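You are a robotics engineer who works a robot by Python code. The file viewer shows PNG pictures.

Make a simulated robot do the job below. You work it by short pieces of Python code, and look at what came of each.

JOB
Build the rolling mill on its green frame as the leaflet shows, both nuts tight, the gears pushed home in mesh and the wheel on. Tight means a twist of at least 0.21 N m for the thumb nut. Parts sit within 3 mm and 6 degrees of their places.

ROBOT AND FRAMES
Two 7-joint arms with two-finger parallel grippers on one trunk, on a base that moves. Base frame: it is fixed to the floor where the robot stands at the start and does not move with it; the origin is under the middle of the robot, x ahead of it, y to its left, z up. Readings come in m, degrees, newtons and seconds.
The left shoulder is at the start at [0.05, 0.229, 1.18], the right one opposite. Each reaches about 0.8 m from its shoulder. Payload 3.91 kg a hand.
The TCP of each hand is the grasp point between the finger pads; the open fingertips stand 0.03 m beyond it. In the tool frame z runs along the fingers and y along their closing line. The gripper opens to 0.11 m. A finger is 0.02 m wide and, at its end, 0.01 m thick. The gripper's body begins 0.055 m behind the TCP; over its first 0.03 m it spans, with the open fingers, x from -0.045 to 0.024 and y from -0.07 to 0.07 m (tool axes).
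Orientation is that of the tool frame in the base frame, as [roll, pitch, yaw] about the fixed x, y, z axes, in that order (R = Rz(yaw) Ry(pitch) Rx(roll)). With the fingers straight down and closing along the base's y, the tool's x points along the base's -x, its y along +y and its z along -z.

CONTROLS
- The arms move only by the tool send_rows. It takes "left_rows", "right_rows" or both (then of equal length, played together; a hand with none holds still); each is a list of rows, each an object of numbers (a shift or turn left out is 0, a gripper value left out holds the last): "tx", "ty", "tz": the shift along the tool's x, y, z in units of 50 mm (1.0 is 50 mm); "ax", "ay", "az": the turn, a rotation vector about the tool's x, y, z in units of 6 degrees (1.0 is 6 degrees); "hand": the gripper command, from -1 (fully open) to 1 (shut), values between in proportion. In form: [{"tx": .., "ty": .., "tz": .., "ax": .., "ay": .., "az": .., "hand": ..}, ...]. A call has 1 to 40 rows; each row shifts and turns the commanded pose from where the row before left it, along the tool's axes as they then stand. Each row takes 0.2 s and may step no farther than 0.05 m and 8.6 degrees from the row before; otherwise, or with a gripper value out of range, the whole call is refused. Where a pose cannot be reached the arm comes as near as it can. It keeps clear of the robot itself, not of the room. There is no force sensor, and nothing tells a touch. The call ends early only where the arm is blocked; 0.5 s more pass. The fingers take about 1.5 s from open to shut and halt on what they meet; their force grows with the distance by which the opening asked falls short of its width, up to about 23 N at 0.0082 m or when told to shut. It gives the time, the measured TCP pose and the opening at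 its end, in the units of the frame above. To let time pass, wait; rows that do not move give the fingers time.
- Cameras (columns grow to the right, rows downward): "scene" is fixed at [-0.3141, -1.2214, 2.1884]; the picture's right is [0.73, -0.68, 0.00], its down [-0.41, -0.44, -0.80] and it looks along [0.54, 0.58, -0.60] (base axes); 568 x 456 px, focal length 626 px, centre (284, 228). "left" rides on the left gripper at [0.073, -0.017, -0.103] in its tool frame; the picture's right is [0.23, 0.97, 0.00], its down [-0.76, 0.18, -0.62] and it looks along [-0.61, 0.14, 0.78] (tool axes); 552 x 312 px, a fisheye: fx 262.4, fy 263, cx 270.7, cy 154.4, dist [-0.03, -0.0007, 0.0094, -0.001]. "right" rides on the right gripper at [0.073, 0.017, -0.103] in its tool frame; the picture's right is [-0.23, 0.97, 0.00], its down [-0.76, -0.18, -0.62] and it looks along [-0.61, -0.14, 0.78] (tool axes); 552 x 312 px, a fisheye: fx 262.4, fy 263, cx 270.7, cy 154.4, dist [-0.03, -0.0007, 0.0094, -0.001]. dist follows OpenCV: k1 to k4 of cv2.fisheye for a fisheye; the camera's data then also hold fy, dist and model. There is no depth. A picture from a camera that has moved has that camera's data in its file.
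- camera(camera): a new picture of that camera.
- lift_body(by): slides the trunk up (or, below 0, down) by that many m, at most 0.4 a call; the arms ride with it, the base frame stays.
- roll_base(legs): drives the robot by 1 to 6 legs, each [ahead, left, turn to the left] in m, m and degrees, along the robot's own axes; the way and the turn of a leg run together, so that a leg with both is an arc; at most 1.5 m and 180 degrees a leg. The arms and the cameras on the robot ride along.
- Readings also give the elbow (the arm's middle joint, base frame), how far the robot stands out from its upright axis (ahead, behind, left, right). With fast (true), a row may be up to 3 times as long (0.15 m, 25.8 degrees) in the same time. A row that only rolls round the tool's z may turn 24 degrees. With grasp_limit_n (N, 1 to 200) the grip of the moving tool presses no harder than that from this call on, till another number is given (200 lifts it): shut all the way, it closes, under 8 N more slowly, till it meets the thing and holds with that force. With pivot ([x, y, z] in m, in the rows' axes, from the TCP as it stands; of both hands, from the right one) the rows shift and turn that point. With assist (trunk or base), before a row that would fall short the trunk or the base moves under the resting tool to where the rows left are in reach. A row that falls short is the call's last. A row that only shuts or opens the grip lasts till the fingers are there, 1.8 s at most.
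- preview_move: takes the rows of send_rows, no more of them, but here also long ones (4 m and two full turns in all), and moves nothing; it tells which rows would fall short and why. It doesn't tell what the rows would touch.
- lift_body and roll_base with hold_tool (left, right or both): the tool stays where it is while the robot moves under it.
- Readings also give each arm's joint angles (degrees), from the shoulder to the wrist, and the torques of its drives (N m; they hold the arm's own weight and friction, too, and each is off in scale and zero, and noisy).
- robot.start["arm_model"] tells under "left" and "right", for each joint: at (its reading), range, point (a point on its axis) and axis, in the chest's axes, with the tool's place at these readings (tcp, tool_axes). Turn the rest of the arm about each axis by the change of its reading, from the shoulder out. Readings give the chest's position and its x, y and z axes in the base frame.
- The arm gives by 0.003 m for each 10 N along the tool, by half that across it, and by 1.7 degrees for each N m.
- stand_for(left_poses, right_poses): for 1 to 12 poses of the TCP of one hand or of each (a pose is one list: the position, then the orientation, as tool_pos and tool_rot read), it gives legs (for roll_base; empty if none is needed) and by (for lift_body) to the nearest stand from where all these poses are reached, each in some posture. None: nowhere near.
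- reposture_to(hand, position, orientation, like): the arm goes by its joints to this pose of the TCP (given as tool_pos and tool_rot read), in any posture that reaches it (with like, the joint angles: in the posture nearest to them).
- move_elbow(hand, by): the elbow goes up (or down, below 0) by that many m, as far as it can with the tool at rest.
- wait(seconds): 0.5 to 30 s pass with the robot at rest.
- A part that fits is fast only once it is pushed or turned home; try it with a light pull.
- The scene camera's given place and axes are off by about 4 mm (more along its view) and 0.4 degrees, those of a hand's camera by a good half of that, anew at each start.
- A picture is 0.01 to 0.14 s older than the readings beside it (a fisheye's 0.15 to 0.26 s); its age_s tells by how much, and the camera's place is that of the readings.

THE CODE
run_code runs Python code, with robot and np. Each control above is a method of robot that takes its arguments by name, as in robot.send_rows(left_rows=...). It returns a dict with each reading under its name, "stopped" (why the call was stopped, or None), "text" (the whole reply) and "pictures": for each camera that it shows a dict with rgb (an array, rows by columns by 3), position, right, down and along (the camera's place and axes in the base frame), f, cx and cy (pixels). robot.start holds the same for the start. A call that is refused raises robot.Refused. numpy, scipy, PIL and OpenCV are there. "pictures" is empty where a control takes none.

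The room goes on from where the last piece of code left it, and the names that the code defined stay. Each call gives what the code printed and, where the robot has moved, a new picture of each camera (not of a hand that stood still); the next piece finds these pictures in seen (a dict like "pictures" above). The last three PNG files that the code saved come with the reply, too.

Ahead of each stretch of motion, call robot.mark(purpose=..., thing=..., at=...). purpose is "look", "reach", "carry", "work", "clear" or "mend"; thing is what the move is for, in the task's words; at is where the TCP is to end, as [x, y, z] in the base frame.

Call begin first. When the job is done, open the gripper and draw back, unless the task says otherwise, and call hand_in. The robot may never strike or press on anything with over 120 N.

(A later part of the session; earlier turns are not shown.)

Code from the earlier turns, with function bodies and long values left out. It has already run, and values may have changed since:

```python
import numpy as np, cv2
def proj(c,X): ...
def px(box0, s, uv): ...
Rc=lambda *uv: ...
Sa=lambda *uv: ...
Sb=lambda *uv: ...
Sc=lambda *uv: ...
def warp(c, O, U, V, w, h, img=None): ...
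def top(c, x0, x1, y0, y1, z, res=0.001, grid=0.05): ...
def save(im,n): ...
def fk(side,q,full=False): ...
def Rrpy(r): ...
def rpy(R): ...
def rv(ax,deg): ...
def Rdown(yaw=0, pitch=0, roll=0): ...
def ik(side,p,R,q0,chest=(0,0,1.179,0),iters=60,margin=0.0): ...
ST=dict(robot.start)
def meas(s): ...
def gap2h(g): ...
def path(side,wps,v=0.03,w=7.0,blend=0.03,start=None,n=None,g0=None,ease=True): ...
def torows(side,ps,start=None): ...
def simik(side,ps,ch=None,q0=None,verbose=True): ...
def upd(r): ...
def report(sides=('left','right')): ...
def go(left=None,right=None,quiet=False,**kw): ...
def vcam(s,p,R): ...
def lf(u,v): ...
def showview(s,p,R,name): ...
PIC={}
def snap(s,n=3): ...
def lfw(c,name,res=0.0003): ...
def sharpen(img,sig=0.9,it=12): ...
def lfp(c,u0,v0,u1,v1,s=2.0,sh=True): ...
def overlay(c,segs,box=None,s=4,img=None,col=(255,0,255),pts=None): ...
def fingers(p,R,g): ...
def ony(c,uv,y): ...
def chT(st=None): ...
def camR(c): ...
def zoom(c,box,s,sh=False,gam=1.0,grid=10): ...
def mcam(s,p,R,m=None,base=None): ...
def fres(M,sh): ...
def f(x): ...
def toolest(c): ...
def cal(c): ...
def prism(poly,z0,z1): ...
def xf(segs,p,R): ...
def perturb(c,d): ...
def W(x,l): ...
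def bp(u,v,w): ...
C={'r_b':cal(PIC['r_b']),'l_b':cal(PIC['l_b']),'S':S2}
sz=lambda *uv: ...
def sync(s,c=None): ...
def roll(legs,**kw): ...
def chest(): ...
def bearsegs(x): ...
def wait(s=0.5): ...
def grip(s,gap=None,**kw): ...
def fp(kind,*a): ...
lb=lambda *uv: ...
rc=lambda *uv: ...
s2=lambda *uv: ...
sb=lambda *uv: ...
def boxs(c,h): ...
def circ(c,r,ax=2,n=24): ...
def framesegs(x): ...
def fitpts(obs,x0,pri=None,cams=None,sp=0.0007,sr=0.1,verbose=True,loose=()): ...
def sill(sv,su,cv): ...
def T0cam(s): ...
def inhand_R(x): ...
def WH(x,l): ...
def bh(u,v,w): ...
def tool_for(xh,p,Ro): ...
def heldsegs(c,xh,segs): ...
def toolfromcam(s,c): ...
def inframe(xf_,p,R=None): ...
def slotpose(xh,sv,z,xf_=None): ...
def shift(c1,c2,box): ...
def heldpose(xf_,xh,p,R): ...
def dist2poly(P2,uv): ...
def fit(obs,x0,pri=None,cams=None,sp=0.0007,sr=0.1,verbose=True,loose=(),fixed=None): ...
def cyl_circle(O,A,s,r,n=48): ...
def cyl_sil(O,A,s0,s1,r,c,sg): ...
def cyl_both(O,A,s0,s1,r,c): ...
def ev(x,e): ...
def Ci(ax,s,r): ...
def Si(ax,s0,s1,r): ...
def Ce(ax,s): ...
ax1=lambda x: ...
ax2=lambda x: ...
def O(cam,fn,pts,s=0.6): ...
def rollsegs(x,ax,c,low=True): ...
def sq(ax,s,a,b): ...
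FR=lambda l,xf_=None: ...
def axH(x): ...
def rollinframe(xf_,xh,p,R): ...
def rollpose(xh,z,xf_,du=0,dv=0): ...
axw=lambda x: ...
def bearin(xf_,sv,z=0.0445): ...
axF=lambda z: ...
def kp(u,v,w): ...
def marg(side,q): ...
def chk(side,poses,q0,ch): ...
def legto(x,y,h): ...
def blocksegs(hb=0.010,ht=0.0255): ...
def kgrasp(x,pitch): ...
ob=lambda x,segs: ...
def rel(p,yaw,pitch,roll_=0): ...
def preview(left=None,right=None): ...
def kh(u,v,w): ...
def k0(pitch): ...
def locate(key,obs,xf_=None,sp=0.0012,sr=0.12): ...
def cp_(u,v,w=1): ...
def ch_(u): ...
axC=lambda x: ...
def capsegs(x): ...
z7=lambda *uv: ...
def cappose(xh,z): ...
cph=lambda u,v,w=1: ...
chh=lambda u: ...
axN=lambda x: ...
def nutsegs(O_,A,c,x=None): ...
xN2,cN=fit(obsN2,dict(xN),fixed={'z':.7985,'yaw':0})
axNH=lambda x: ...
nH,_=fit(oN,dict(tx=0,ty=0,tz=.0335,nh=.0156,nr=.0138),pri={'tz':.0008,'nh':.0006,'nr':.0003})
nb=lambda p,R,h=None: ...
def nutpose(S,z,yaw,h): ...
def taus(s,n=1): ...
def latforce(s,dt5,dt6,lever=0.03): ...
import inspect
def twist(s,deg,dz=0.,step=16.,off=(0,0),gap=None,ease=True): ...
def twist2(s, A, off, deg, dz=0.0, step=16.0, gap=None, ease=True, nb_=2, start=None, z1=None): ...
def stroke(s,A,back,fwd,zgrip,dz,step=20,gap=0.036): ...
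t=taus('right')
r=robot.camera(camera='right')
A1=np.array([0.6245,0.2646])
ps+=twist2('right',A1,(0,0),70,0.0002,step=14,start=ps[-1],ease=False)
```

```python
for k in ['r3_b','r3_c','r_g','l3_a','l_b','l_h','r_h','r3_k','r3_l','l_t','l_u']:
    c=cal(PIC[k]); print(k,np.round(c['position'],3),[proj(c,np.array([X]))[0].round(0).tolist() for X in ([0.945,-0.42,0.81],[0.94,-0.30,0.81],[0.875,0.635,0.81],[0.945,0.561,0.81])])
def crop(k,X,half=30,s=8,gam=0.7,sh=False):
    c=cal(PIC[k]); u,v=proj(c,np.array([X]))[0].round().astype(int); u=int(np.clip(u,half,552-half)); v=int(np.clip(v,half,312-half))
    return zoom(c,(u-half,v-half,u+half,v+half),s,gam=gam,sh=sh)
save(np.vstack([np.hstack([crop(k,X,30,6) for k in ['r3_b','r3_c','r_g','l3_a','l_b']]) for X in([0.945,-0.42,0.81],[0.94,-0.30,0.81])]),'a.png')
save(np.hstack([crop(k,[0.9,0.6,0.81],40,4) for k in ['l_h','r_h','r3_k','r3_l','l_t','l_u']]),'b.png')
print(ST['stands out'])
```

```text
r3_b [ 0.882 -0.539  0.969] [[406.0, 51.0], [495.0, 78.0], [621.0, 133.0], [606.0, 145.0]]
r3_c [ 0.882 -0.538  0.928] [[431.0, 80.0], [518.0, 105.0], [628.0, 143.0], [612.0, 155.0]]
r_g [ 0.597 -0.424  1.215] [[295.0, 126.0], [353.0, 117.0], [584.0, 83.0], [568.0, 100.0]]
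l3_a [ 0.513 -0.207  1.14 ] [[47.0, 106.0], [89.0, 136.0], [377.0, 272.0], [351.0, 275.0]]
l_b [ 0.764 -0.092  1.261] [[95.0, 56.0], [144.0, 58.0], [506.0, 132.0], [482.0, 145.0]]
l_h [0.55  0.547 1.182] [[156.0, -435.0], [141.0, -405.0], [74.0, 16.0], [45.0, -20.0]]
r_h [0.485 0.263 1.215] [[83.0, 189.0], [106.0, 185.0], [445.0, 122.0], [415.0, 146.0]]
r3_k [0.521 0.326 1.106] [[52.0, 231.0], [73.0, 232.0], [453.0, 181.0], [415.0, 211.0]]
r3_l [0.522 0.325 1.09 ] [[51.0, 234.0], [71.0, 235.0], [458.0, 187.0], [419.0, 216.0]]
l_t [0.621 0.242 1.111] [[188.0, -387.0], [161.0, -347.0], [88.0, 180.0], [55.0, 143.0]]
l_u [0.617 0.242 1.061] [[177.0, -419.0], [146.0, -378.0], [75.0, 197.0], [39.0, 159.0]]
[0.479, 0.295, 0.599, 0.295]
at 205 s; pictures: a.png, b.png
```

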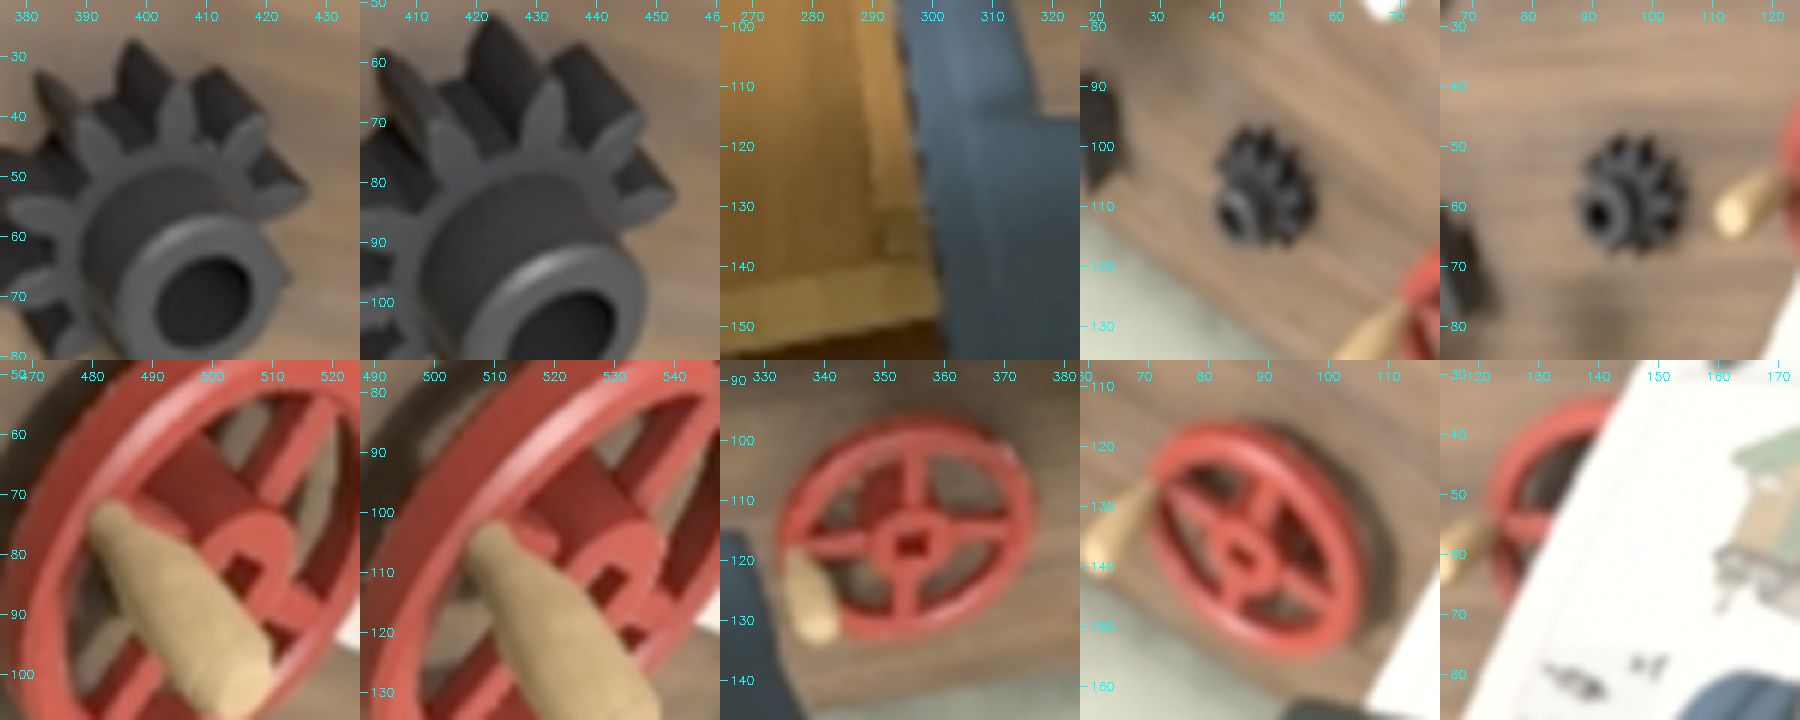

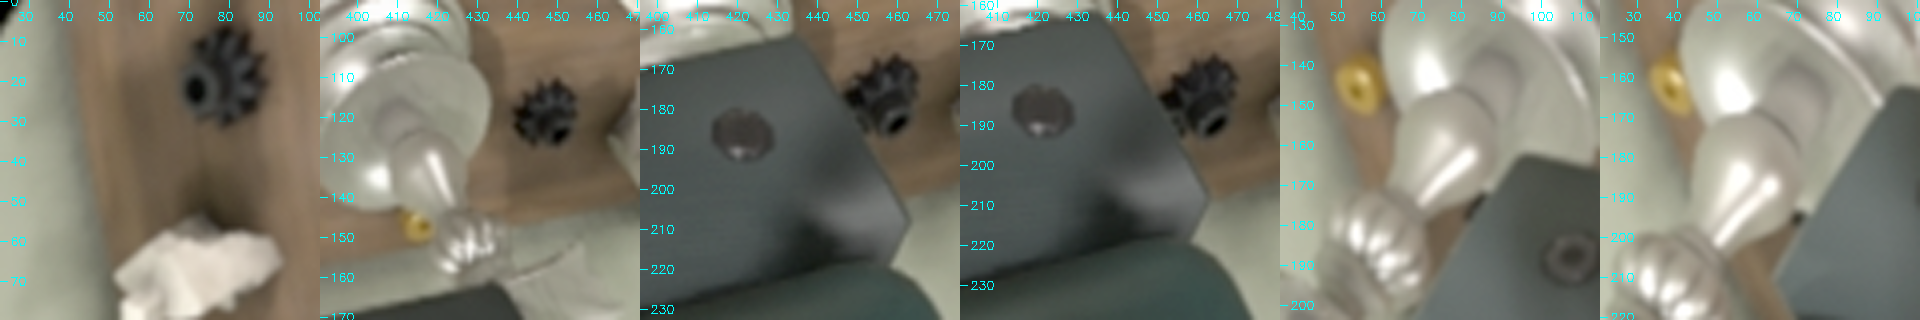

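```python
save(zoom(PIC['r3_b'],(355,10,552,130),10,gam=0.7),'a.png')
save(zoom(PIC['r3_c'],(375,35,552,160),11,gam=0.7),'b.png')
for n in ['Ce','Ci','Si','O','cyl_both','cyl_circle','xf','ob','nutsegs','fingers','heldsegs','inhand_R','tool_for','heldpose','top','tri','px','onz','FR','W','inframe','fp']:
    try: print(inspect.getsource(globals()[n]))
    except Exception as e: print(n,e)
print(axN, xN2, nH, axNH)
```

```text
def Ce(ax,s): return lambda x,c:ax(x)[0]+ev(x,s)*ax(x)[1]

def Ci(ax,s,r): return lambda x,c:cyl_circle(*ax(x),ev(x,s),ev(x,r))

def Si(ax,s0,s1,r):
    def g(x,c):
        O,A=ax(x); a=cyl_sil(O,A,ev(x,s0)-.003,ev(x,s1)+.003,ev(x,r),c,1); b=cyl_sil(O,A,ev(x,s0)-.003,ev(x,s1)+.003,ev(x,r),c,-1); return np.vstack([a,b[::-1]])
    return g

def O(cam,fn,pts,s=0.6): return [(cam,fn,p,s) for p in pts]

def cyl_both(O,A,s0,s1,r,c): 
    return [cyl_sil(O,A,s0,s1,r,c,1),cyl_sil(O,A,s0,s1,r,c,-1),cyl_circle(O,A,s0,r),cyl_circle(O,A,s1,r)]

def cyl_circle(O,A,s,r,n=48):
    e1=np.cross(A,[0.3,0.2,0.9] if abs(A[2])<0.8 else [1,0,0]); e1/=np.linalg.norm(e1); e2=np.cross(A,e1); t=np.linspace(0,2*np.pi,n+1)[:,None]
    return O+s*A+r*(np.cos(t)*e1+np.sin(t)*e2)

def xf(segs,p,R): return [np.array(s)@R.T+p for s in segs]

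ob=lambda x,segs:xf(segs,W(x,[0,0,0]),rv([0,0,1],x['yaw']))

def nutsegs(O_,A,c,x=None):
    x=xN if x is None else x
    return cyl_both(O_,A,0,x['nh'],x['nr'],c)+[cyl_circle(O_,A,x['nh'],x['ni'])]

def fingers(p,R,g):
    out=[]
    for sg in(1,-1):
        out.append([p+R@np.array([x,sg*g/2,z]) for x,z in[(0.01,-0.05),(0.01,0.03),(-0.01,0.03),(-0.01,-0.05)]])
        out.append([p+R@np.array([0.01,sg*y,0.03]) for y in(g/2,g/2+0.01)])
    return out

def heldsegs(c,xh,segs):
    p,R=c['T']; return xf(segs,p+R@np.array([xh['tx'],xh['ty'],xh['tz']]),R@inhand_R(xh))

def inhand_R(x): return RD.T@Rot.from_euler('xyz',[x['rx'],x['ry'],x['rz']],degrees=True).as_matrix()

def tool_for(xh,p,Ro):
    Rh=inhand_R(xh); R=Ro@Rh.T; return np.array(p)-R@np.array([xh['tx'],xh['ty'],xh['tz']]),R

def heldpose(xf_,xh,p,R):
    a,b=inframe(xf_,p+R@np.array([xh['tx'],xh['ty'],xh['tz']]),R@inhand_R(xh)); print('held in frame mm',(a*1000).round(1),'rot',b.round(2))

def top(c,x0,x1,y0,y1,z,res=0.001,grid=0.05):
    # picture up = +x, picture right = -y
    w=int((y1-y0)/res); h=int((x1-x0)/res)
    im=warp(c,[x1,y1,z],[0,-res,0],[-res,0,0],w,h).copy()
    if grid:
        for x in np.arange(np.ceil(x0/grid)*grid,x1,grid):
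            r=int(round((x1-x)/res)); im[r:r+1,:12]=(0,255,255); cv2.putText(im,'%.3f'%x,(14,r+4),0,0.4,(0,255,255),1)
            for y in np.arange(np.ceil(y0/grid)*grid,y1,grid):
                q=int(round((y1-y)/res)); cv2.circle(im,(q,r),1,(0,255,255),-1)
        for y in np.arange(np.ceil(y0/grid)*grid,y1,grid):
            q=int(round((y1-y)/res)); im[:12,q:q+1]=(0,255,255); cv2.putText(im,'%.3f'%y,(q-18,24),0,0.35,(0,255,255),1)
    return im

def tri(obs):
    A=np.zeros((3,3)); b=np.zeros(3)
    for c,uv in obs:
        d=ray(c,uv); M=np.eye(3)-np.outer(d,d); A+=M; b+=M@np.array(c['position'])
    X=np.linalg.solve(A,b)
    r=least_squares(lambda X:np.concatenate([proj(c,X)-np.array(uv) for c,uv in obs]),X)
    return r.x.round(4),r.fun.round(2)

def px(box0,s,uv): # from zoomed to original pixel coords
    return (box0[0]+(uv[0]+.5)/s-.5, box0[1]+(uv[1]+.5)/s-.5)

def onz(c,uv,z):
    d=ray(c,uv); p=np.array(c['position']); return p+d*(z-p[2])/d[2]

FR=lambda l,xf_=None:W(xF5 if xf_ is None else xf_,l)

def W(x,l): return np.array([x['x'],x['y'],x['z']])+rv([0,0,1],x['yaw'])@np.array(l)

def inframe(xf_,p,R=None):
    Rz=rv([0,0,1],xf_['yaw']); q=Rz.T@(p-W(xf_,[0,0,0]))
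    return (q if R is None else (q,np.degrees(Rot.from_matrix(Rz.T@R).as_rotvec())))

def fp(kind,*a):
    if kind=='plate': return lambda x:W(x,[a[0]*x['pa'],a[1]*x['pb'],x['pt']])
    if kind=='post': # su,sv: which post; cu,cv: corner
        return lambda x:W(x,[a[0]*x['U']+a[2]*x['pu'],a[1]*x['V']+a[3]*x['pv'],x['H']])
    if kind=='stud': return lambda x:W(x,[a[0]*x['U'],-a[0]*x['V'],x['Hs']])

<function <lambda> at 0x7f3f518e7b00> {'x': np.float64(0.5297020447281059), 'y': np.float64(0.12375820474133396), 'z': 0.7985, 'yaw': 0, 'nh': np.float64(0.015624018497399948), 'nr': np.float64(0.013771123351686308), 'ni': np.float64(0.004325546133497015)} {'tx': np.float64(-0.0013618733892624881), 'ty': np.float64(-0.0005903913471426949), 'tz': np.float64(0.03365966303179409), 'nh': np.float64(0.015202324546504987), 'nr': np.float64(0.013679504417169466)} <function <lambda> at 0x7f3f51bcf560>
at 205 s; pictures: a.png, b.png
```

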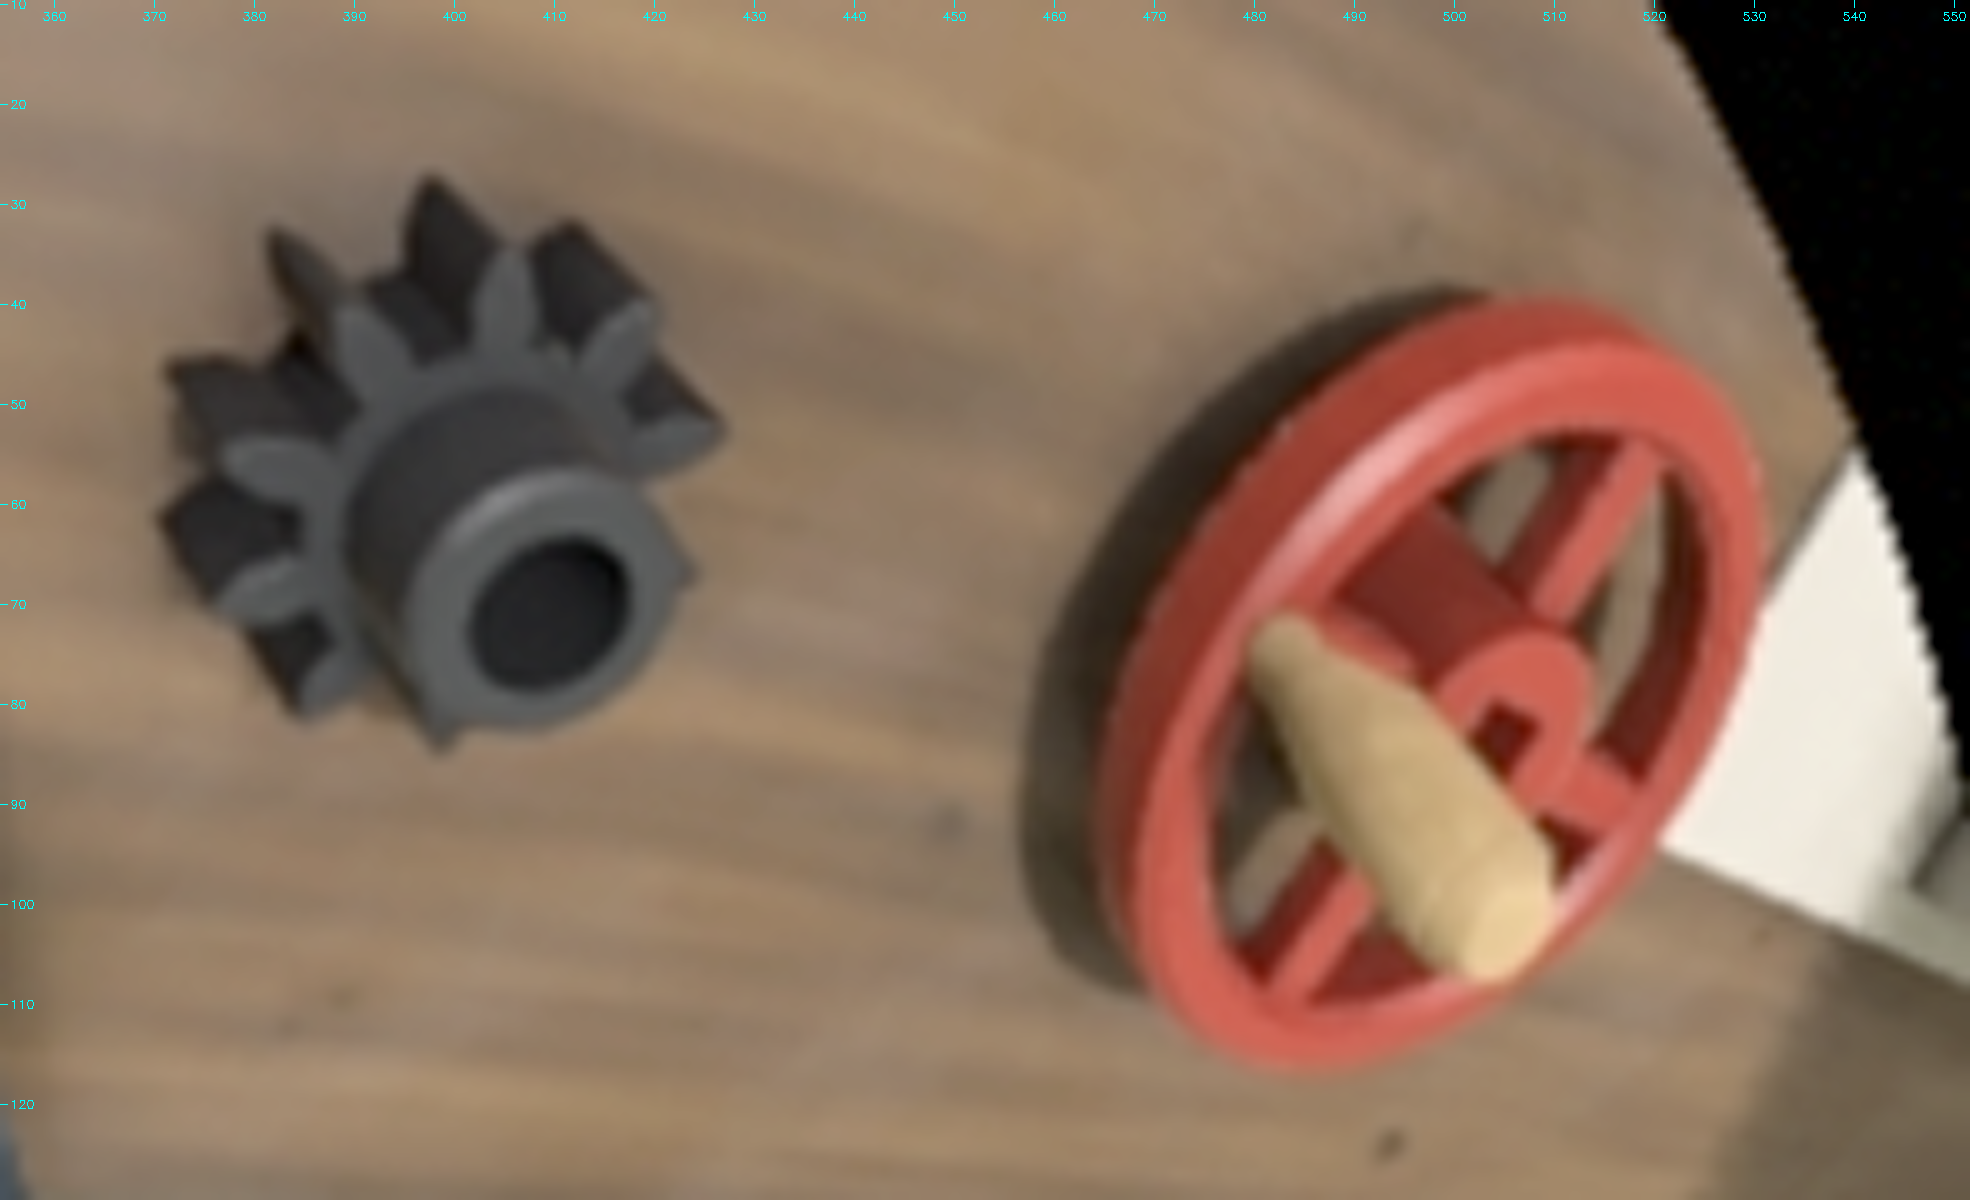

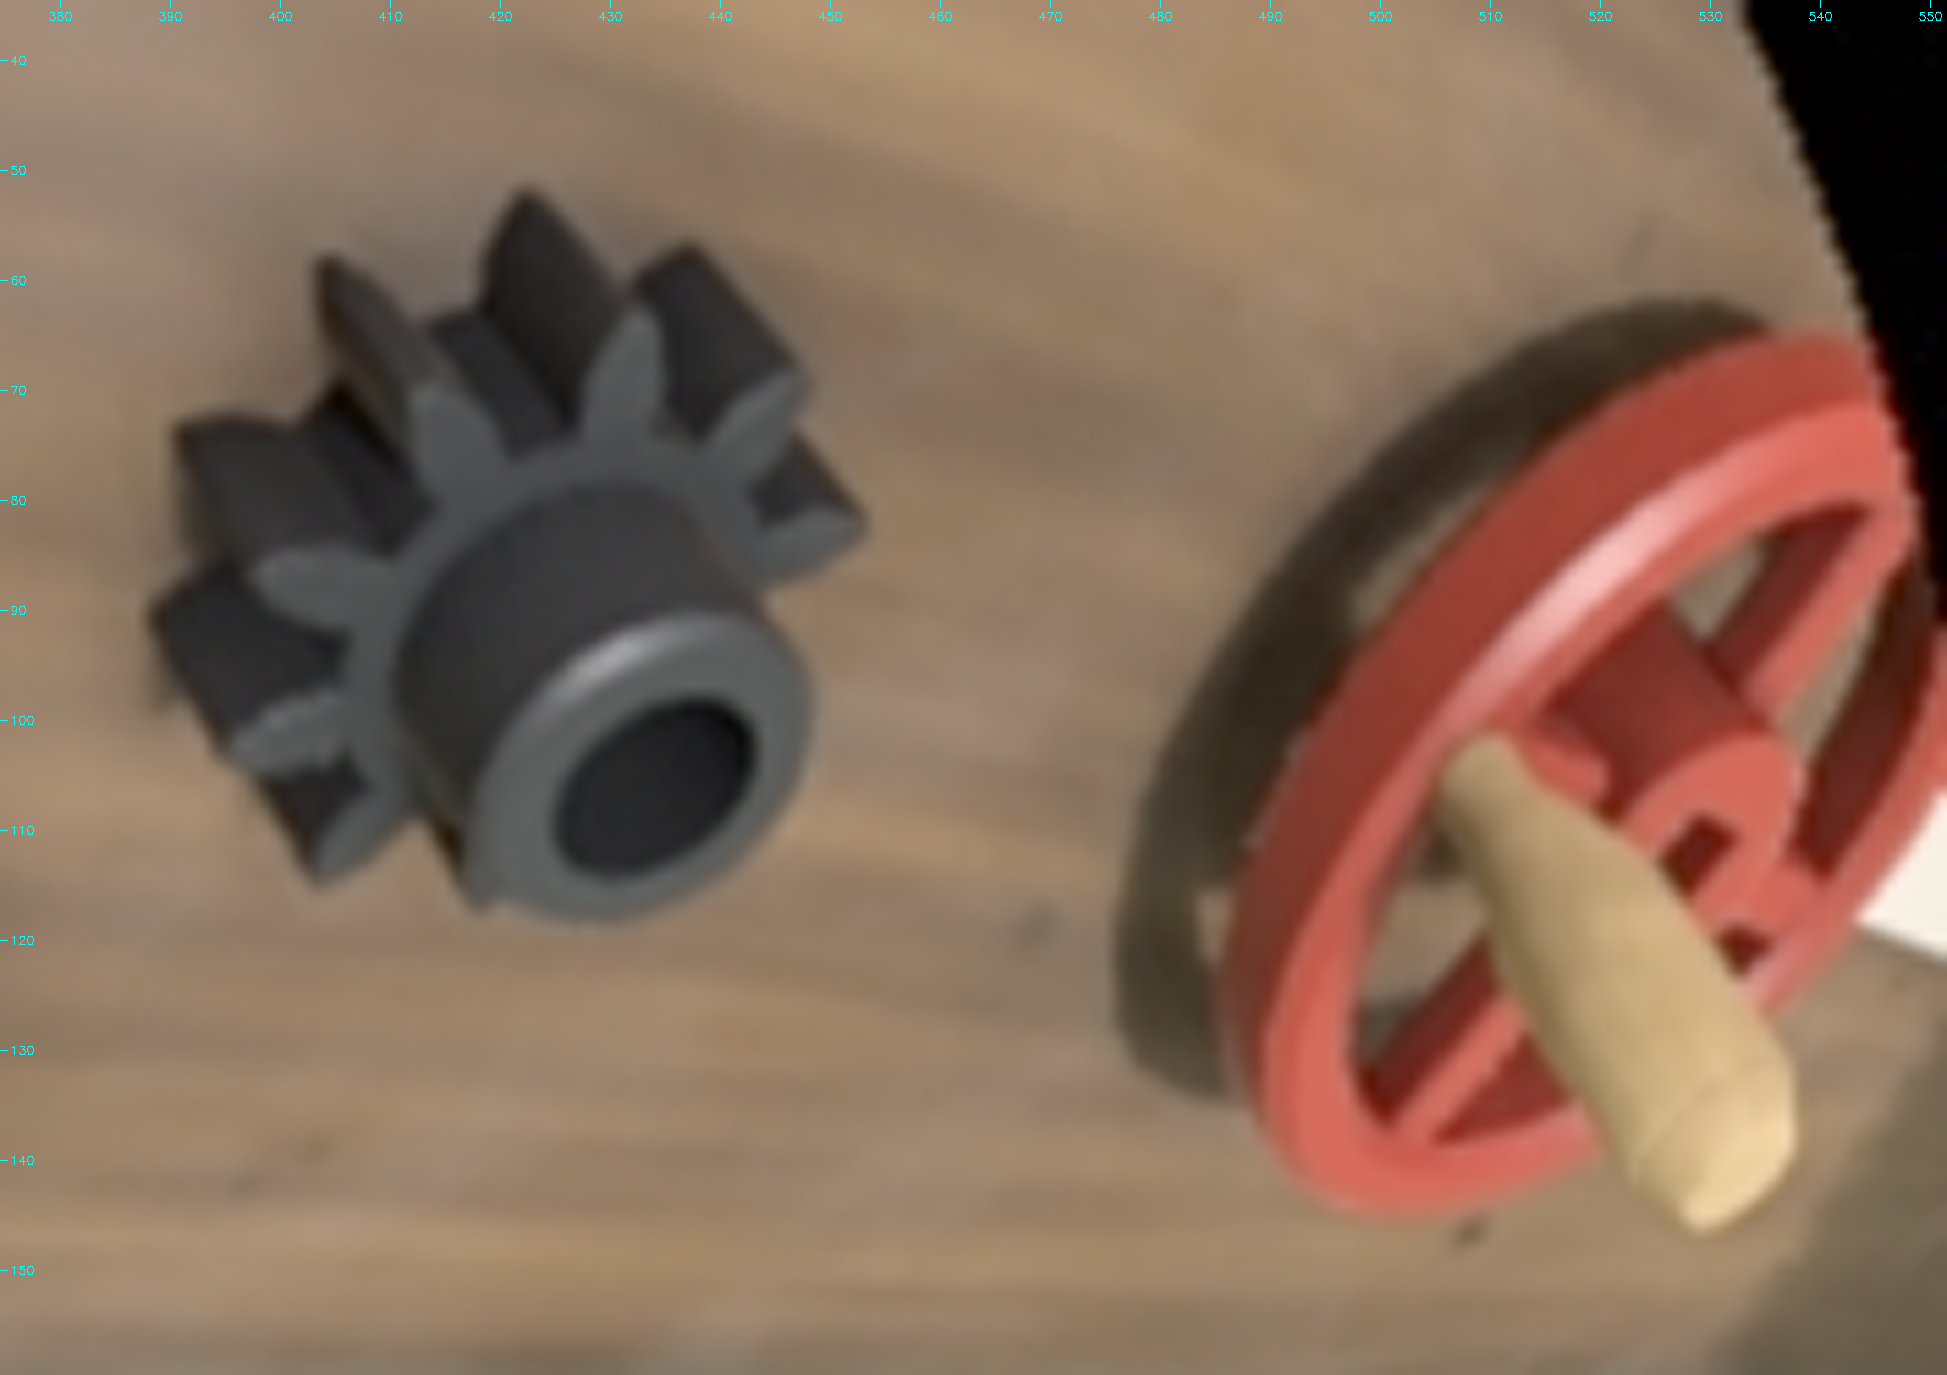

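```python
for k in['r3_b','r3_c','r_g','l3_a','l_b']: C[k]=cal(PIC[k])
axG=lambda x:(np.array([x['x'],x['y'],x['z']]),np.array([0,0,1.]))
def tip(k,top): return lambda x:W(x,[x['gr']*np.cos(np.radians(-36*k)),x['gr']*np.sin(np.radians(-36*k)),x['gt']*top])
pb=lambda u:px((355,10),10,u); pc=lambda u:px((375,35),11,u)
obs=[('r3_b',tip(k-1,1),pb(u)) for k,u in enumerate([(442,750),(305,715),(215,605),(218,462),(345,303),(510,250),(650,302),(725,428),(693,572)])]
obs+=[('r3_b',tip(k+1,0),pb(u)) for k,u in enumerate([(165,518),(168,365),(275,232),(433,175),(573,222)])]
obs+=[('r3_c',tip(k-1,1),pc(u)) for k,u in enumerate([(480,908),(318,882),(232,752),(250,575),(422,388),(640,310),(800,375),(866,520)])]
obs+=[('r3_c',tip(k+1,0),pc(u)) for k,u in enumerate([(150,612),(175,428),(322,258),(528,187),(692,243)])]
obs+=O('r3_b',Ci(axG,'gh','bi'),[pb(u) for u in[(470,628),(530,692),(628,590),(575,535),(505,560),(600,655)]])
obs+=O('r3_c',Ci(axG,'gh','bi'),[pc(u) for u in[(555,820),(612,878),(755,745),(705,697),(615,725),(700,840)]])
obs+=O('r3_b',Ci(axG,'gt','hr'),[pb(u) for u in[(345,530),(500,385),(400,430)]])
obs+=O('r3_c',Ci(axG,'gt','hr'),[pc(u) for u in[(395,680),(620,480),(480,535)]])
xG1,cs=fit(obs,dict(x=0.945,y=-0.42,z=0.7985,yaw=-30,gr=0.024,gt=0.014,gh=0.03,bi=0.007,hr=0.012),fixed=dict(z=0.7985))
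def gearsegs(x=None,full=True):
    x=xG1 if x is None else x; Z=np.array([0,0,1.]); o=np.zeros(3)
    prof=[]
    for k in range(10):
        for a,r in[(-8.5,0.015),(-8.5,0.019),(-5,0.022),(-1.5,x['gr']),(1.5,x['gr']),(5,0.022),(8.5,0.019),(8.5,0.015)]:
            t=np.radians(36*k+a); prof.append([r*np.cos(t),r*np.sin(t),0])
    prof=np.array(prof+[prof[0]])
    return [prof+[0,0,x['gt']],cyl_circle(o,Z,x['gh'],x['bi'],24),cyl_circle(o,Z,x['gh'],x['hr'],24)]+([prof,cyl_circle(o,Z,x['gt'],x['hr'],24)] if full else [])
save(overlay(cs['r3_c'],ob(xG1,gearsegs()),(380,45,460,125),12),'a.png')
save(np.hstack([zoom(PIC['r_g'],(325,90,385,145),16,gam=0.7),zoom(PIC['l3_a'],(55,108,115,163),16,gam=0.7)]),'b.png')
```

```text
x 0.9538±0.0006, y -0.4209±0.0007, yaw -17.7606±0.2883, gr 0.0228±0.0001, gt 0.0133±0.0003, gh 0.0267±0.0003, bi 0.0069±0.0002, hr 0.0113±0.0002
res rms 0.58 big []
   [('r3_b', [-0.1, -0.1, 0.1], [-0.01, -0.0, 0.0]), ('r3_c', [0.1, 0.1, -0.1], [-0.0, -0.01, -0.0])]
at 205 s; pictures: a.png, b.png
```

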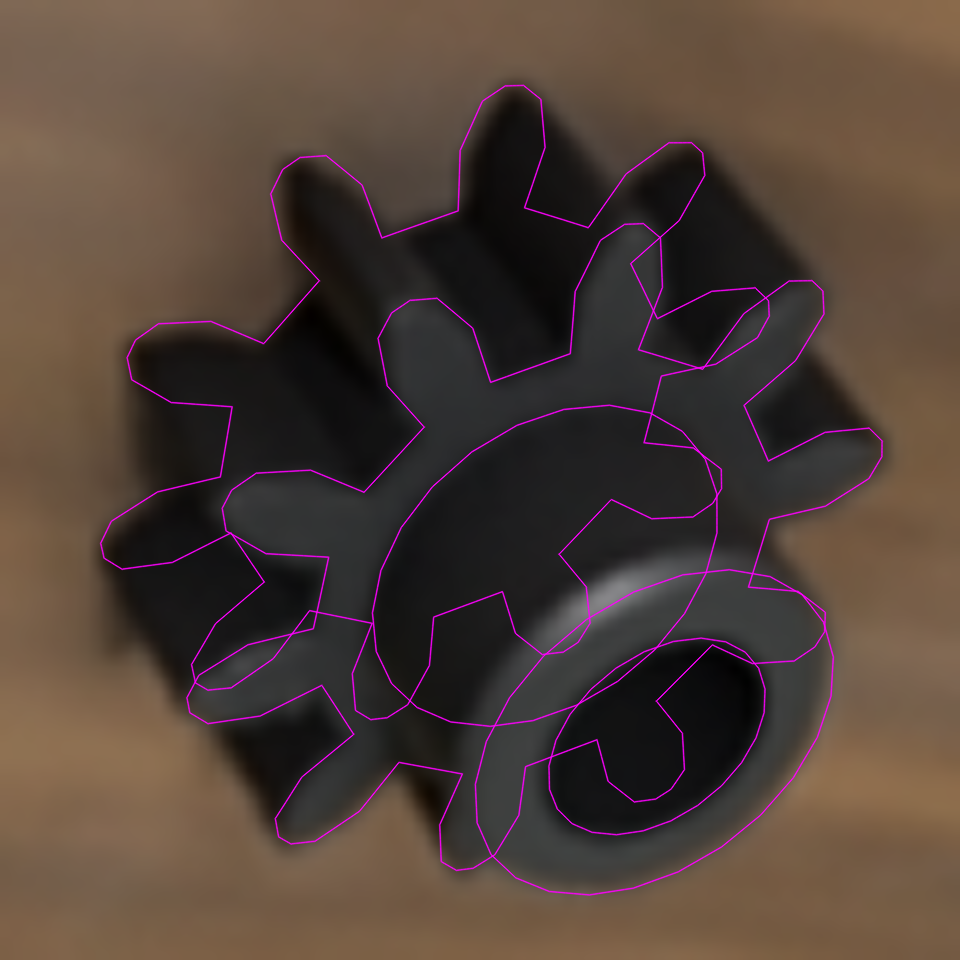

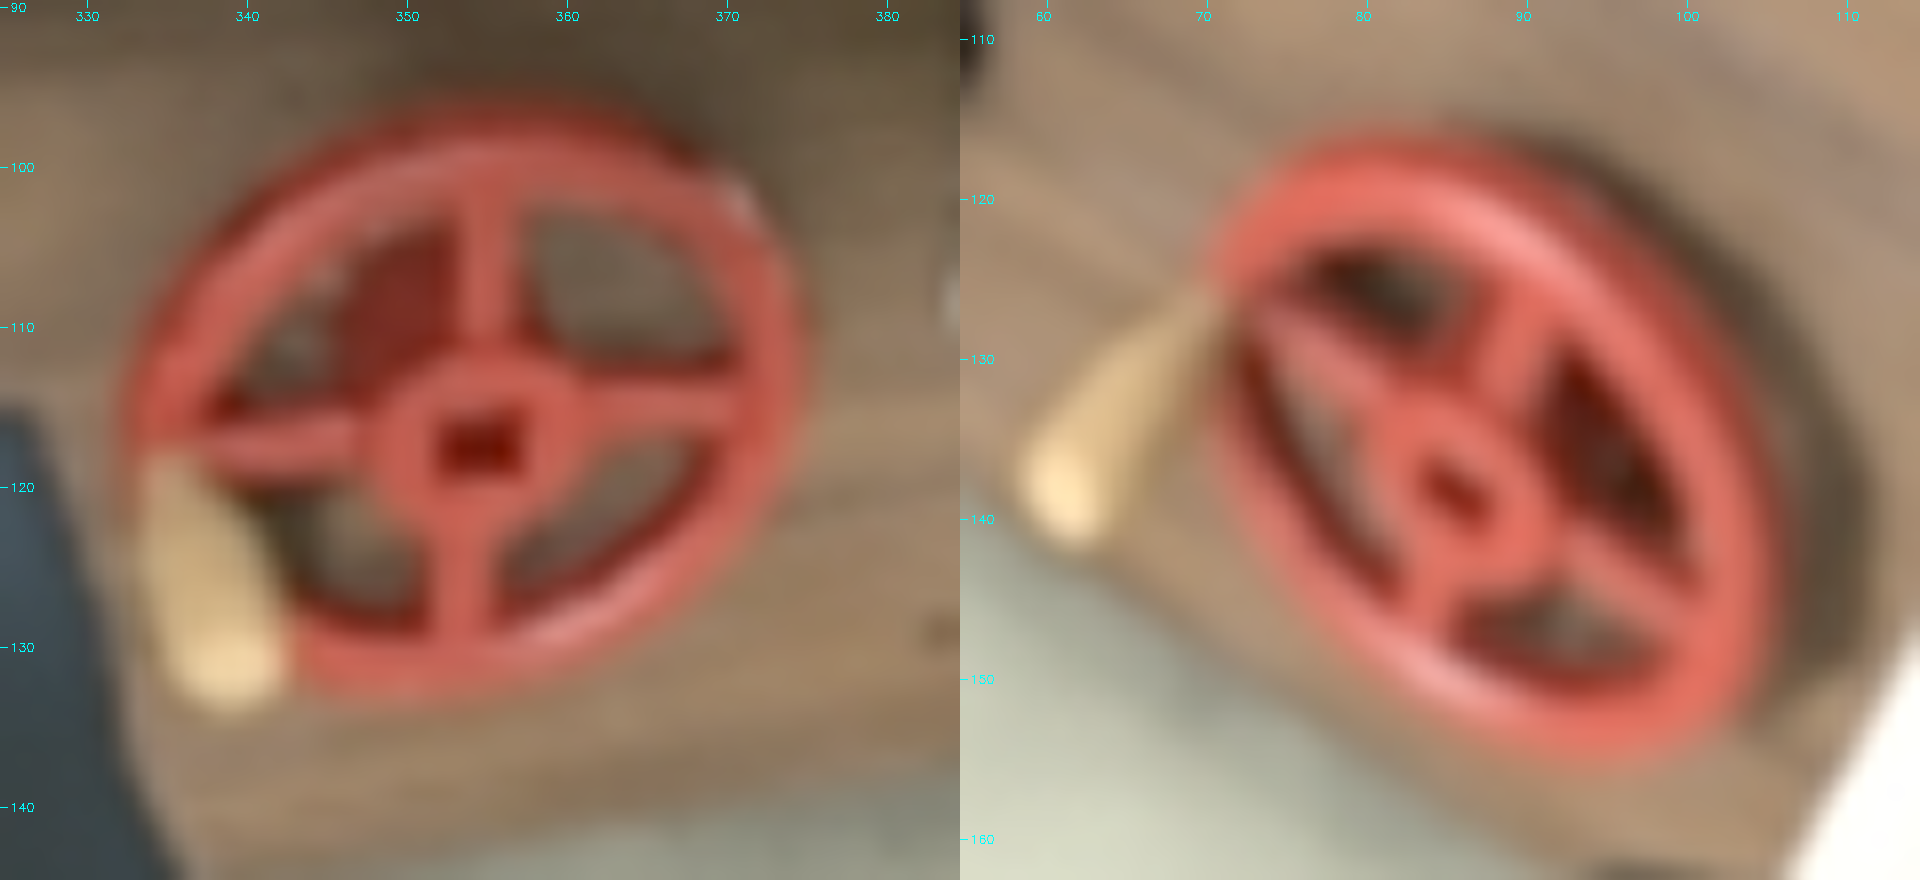

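```python
pg=lambda u:px((325,90),16,u); pl=lambda u:px((55,108),16,(u[0]-960,u[1]))
wp=lambda a,b,z:(lambda x:W(x,[ev(x,a),ev(x,b),ev(x,z)]))
def sq(sa,sb): return lambda x:W(x,[sa*x['s'],sb*x['s'],x['hh']])
def spk(k): return lambda x:W(x,[x['Ri']*np.cos(k*np.pi/2),x['Ri']*np.sin(k*np.pi/2),x['z1']-0.001])
obs=[('r3_b',wp('rh',0.,'z1'),pb((1285,645)),1),('r3_b',wp('rh',0.,'ht'),pb((1508,930)),1),('r3_c',wp('rh',0.,'z1'),pc((1478,765)),1),('r3_c',wp('rh',0.,'ht'),pc((1745,1165)),1),
('r_g',wp('rh',0.,'z1'),pg((168,470)),1),('r_g',wp('rh',0.,'ht'),pg((230,668))),('r_g',wp(0.,0.,'hh'),pg((482,447))),
('l3_a',wp('rh',0.,'z1'),pl((1215,305)),1),('l3_a',wp('rh',0.,'ht'),pl((1062,490))),('l3_a',wp(0.,0.,'hh'),pl((1455,490)))]
obs+=[('r_g',spk(k),pg(u),0.8) for k,u in[(0,(195,452)),(-1,(490,195)),(2,(742,408)),(1,(462,640))]]
obs+=[('r3_b',spk(-1),pb((1645,445)),0.8),('r3_b',spk(1),pb((1285,1000)),0.8),('r3_c',spk(-1),pc((1895,505)),0.8),('r3_c',spk(1),pc((1410,1140)),0.8)]
obs+=[('r3_b',sq(1,-1),pb((1500,698))),('r3_b',sq(-1,-1),pb((1540,722))),('r3_c',sq(1,-1),pc((1705,817))),('r3_c',sq(-1,-1),pc((1735,832)))]
obs+=O('r3_b',Ci(axG,'hh','hr'),[pb(u) for u in[(1440,700),(1545,630),(1592,690),(1490,645)]])+O('r3_c',Ci(axG,'hh','hr'),[pc(u) for u in[(1630,810),(1750,733),(1795,780)]])
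obs+=O('r3_b',Ci(axG,'z1','Ri'),[pb(u) for u in[(1580,428),(1705,560),(1650,780),(1205,820),(1300,595),(1450,480)]])+O('r3_c',Ci(axG,'z1','Ri'),[pc(u) for u in[(1860,505),(1700,575),(1350,1020),(1400,1138)]])
obs+=O('r3_b',Ci(axG,'z0','Ro'),[pb(u) for u in[(1200,540),(1400,350),(1125,700)]])+O('r3_c',Ci(axG,'z0','Ro'),[pc(u) for u in[(1245,860),(1350,680),(1600,420)]])
obs+=O('r3_b',Ci(axG,lambda x:x['z1']-0.0015,'Ro') if False else (lambda x,c:cyl_circle(*axG(x),x['z1']-0.0015,x['Ro'])),[pb(u) for u in[(1765,540),(1690,790),(1300,1068)]])
obs+=O('r_g',(lambda x,c:cyl_circle(*axG(x),x['z1']-0.0015,x['Ro'])),[pg(u) for u in[(400,703),(700,590),(812,380)]])
xW1,cs=fit(obs,dict(x=0.95,y=-0.30,z=0.7985,yaw=-80,s=0.0055,hh=0.028,hr=0.012,Ri=0.036,Ro=0.045,z0=0.014,z1=0.025,rh=0.04,ht=0.06),fixed=dict(z=0.7985),loose=('l3_a','r_g'))
def wheelsegs(x=None,n=36):
    x=xW1 if x is None else x; Z=np.array([0,0,1.]); o=np.zeros(3); s=x['s']; h=np.array([x['rh'],0,0])
    S=[cyl_circle(o,Z,x['z1'],x['Ri'],n),cyl_circle(o,Z,x['z1']-0.0015,x['Ro'],n),cyl_circle(o,Z,x['z0'],x['Ro'],n),cyl_circle(o,Z,x['hh'],x['hr'],20),cyl_circle(o,Z,0,x['hr'],20),np.array([[s,s,x['hh']],[s,-s,x['hh']],[-s,-s,x['hh']],[-s,s,x['hh']],[s,s,x['hh']]]),np.array([h+[0,0,x['z1']],h+[0,0,x['ht']]]),cyl_circle(h,Z,x['ht']-0.008,0.0075,12)]
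    for k in range(4): d=rv([0,0,1],90*k); S.append(np.array([[x['hr'],0,x['z1']-.001],[x['Ri'],0,x['z1']-.001]])@d.T)
    return S
save(np.hstack([overlay(cs['r3_b'],ob(xW1,wheelsegs()),(450,30,540,125),9),overlay(cs['r_g'],ob(xW1,wheelsegs()),(325,88,385,145),15)]),'a.png')
```

```text
x 0.9373±0.0009, y -0.3002±0.0027, yaw -90.7746±0.5953, s 0.0055±0.0004, hh 0.0250±0.0016, hr 0.0151±0.0005, Ri 0.0362±0.0005, Ro 0.0464±0.0007, z0 0.0152±0.0018, z1 0.0226±0.0016, rh 0.0389±0.0009, ht 0.0600±0.0014
res rms 0.83 big [('r3_c', (529.5454545454545, 108.81818181818181), np.float64(-2.1)), ('r3_b', (475.05, 91.55), np.float64(2.1)), ('r3_b', (484.55, 69.05), np.float64(3.4)), ('r3_c', (529.0909090909091, 86.81818181818181), np.float64(-2.5))]
   [('l3_a', [1.0, 2.5, -0.0], [0.01, -0.0, 0.12]), ('r3_b', [-0.0, -0.1, -0.0], [-0.01, -0.0, -0.0]), ('r3_c', [-0.1, -0.0, -0.0], [0.01, -0.0, 0.01]), ('r_g', [5.5, 0.3, 0.2], [-0.01, -0.05, -0.02])]
at 205 s; pictures: a.png
```

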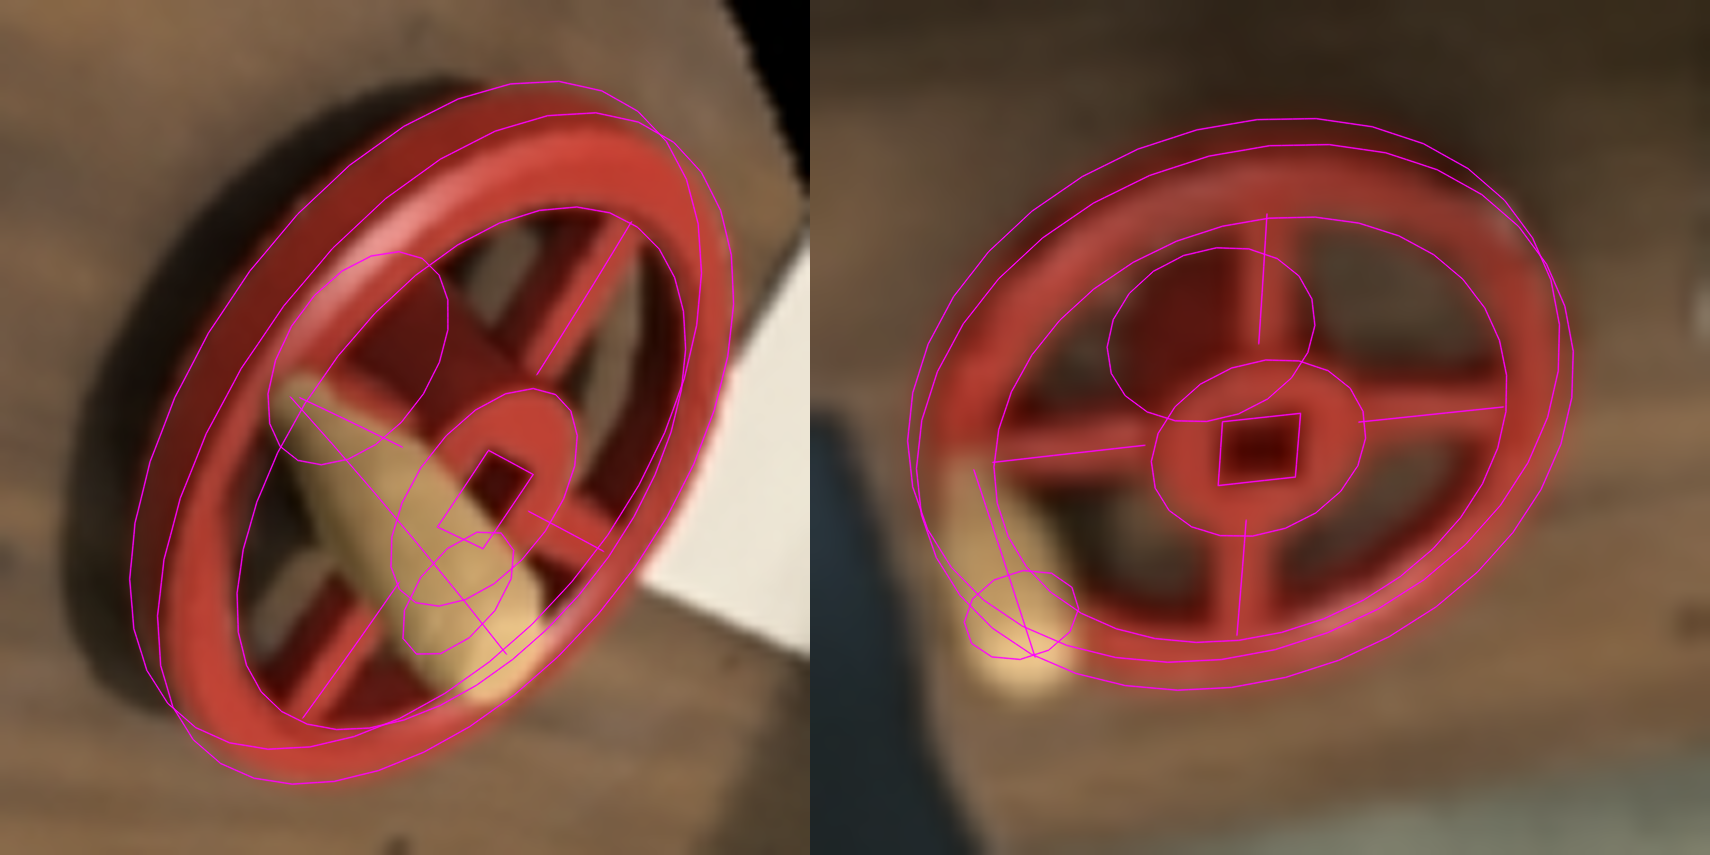

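```python
keys=[k for k in PIC if isinstance(PIC[k],dict) and 'side' in PIC[k]]
for k in keys:
    try:
        c=cal(PIC[k]); X=np.array([[0.945,0.561,0.81],[0.875,0.635,0.82],[0.81,0.47,1.17]]); uv=proj(c,X); d=(X-np.array(c['position']))@np.array(c['along'])
        ok=[(5<u<547 and 3<v<215 and dd>0) for (u,v),dd in zip(uv,d)]
        if ok[0] or ok[1]: print(k,np.round(c['position'],2),uv.round(0).tolist())
    except Exception as e: pass
save(zoom(PIC['r_h'],(330,40,520,230),7,gam=0.8),'a.png')
save(zoom(PIC['l_h'],(0,0,330,200),5,gam=0.8),'b.png')
save(zoom(PIC['l_t'],(0,40,200,260),6,gam=0.8),'c.png')
```

```text
lf1 [ 0.56 -0.01  1.09] [[486.0, 137.0], [518.0, 124.0], [563.0, 270.0]]
lf2 [ 0.59 -0.01  1.07] [[486.0, 60.0], [520.0, 54.0], [558.0, 214.0]]
l_b [ 0.76 -0.09  1.26] [[482.0, 145.0], [508.0, 134.0], [590.0, 202.0]]
r_h [0.48 0.26 1.22] [[415.0, 146.0], [447.0, 125.0], [465.0, 276.0]]
l_h [0.55 0.55 1.18] [[45.0, -20.0], [70.0, 18.0], [-227.0, -62.0]]
r_i [0.49 0.27 1.11] [[430.0, 175.0], [468.0, 152.0], [483.0, 349.0]]
r_j [0.49 0.27 1.08] [[433.0, 184.0], [472.0, 161.0], [484.0, 366.0]]
r_k [0.49 0.27 1.01] [[445.0, 212.0], [488.0, 190.0], [490.0, 418.0]]
r_l [0.49 0.27 1.01] [[446.0, 213.0], [488.0, 190.0], [490.0, 419.0]]
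r_m [0.47 0.03 1.17] [[431.0, 187.0], [461.0, 175.0], [490.0, 296.0]]
l_m [0.5  0.35 1.15] [[307.0, 216.0], [351.0, 207.0], [297.0, 387.0]]
l_t [0.62 0.24 1.11] [[55.0, 143.0], [86.0, 183.0], [-32.0, 356.0]]
l_u [0.62 0.24 1.06] [[39.0, 159.0], [73.0, 201.0], [-52.0, 405.0]]
r_u [0.47 0.03 1.17] [[430.0, 187.0], [461.0, 175.0], [489.0, 296.0]]
l_v [0.61 0.24 1.03] [[31.0, 170.0], [67.0, 214.0], [-62.0, 434.0]]
l_w [0.61 0.24 0.98] [[17.0, 189.0], [56.0, 234.0], [-75.0, 484.0]]
r_w [0.47 0.03 1.17] [[430.0, 187.0], [461.0, 175.0], [489.0, 296.0]]
l_x [0.61 0.24 0.98] [[17.0, 188.0], [56.0, 233.0], [-76.0, 482.0]]
r_x [0.47 0.03 1.17] [[430.0, 187.0], [461.0, 175.0], [489.0, 297.0]]
r_y [0.47 0.03 1.17] [[430.0, 187.0], [461.0, 175.0], [489.0, 296.0]]
l_y [0.61 0.24 0.98] [[16.0, 191.0], [55.0, 235.0], [-76.0, 486.0]]
r_z [0.47 0.03 1.17] [[430.0, 187.0], [461.0, 175.0], [489.0, 296.0]]
l2_t [0.62 0.24 1.08] [[45.0, 152.0], [78.0, 193.0], [-45.0, 383.0]]
l2_v [0.62 0.24 1.02] [[29.0, 173.0], [66.0, 216.0], [-65.0, 441.0]]
r2_v [0.47 0.03 1.17] [[430.0, 187.0], [461.0, 175.0], [489.0, 296.0]]
l2_w [0.46 0.47 1.14] [[215.0, 214.0], [258.0, 211.0], [137.0, 375.0]]
r2_w [0.47 0.03 1.17] [[430.0, 187.0], [461.0, 175.0], [489.0, 296.0]]
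r3_a [ 0.64 -0.63  1.17] [[491.0, 208.0], [508.0, 202.0], [545.0, 267.0]]
r3_d [ 0.52 -0.33  1.15] [[502.0, 162.0], [524.0, 153.0], [566.0, 241.0]]
l3_e [0.46 0.44 1.15] [[261.0, 221.0], [303.0, 213.0], [207.0, 387.0]]
r3_e [0.44 0.12 1.15] [[459.0, 146.0], [489.0, 128.0], [521.0, 272.0]]
r3_f [0.5  0.27 1.07] [[431.0, 168.0], [471.0, 146.0], [480.0, 357.0]]
r3_g [0.49 0.27 1.04] [[436.0, 179.0], [477.0, 158.0], [481.0, 377.0]]
l3_g [0.46 0.44 1.15] [[261.0, 221.0], [303.0, 213.0], [207.0, 387.0]]
l3_j [0.46 0.54 1.12] [[270.0, 226.0], [309.0, 212.0], [195.0, 398.0]]
r3_j [0.52 0.33 1.13] [[415.0, 200.0], [454.0, 174.0], [461.0, 386.0]]
r3_k [0.52 0.33 1.11] [[415.0, 211.0], [456.0, 185.0], [460.0, 404.0]]
r3_l [0.52 0.33 1.09] [[419.0, 216.0], [460.0, 190.0], [463.0, 418.0]]
l3_l [0.46 0.54 1.13] [[270.0, 226.0], [309.0, 212.0], [196.0, 397.0]]
l4_a [0.46 0.54 1.13] [[270.0, 226.0], [309.0, 212.0], [196.0, 397.0]]
l4_c [0.46 0.54 1.13] [[270.0, 226.0], [309.0, 212.0], [196.0, 397.0]]
l4_d [0.46 0.54 1.13] [[270.0, 226.0], [309.0, 212.0], [196.0, 397.0]]
at 205 s; pictures: a.png, b.png, c.png
```

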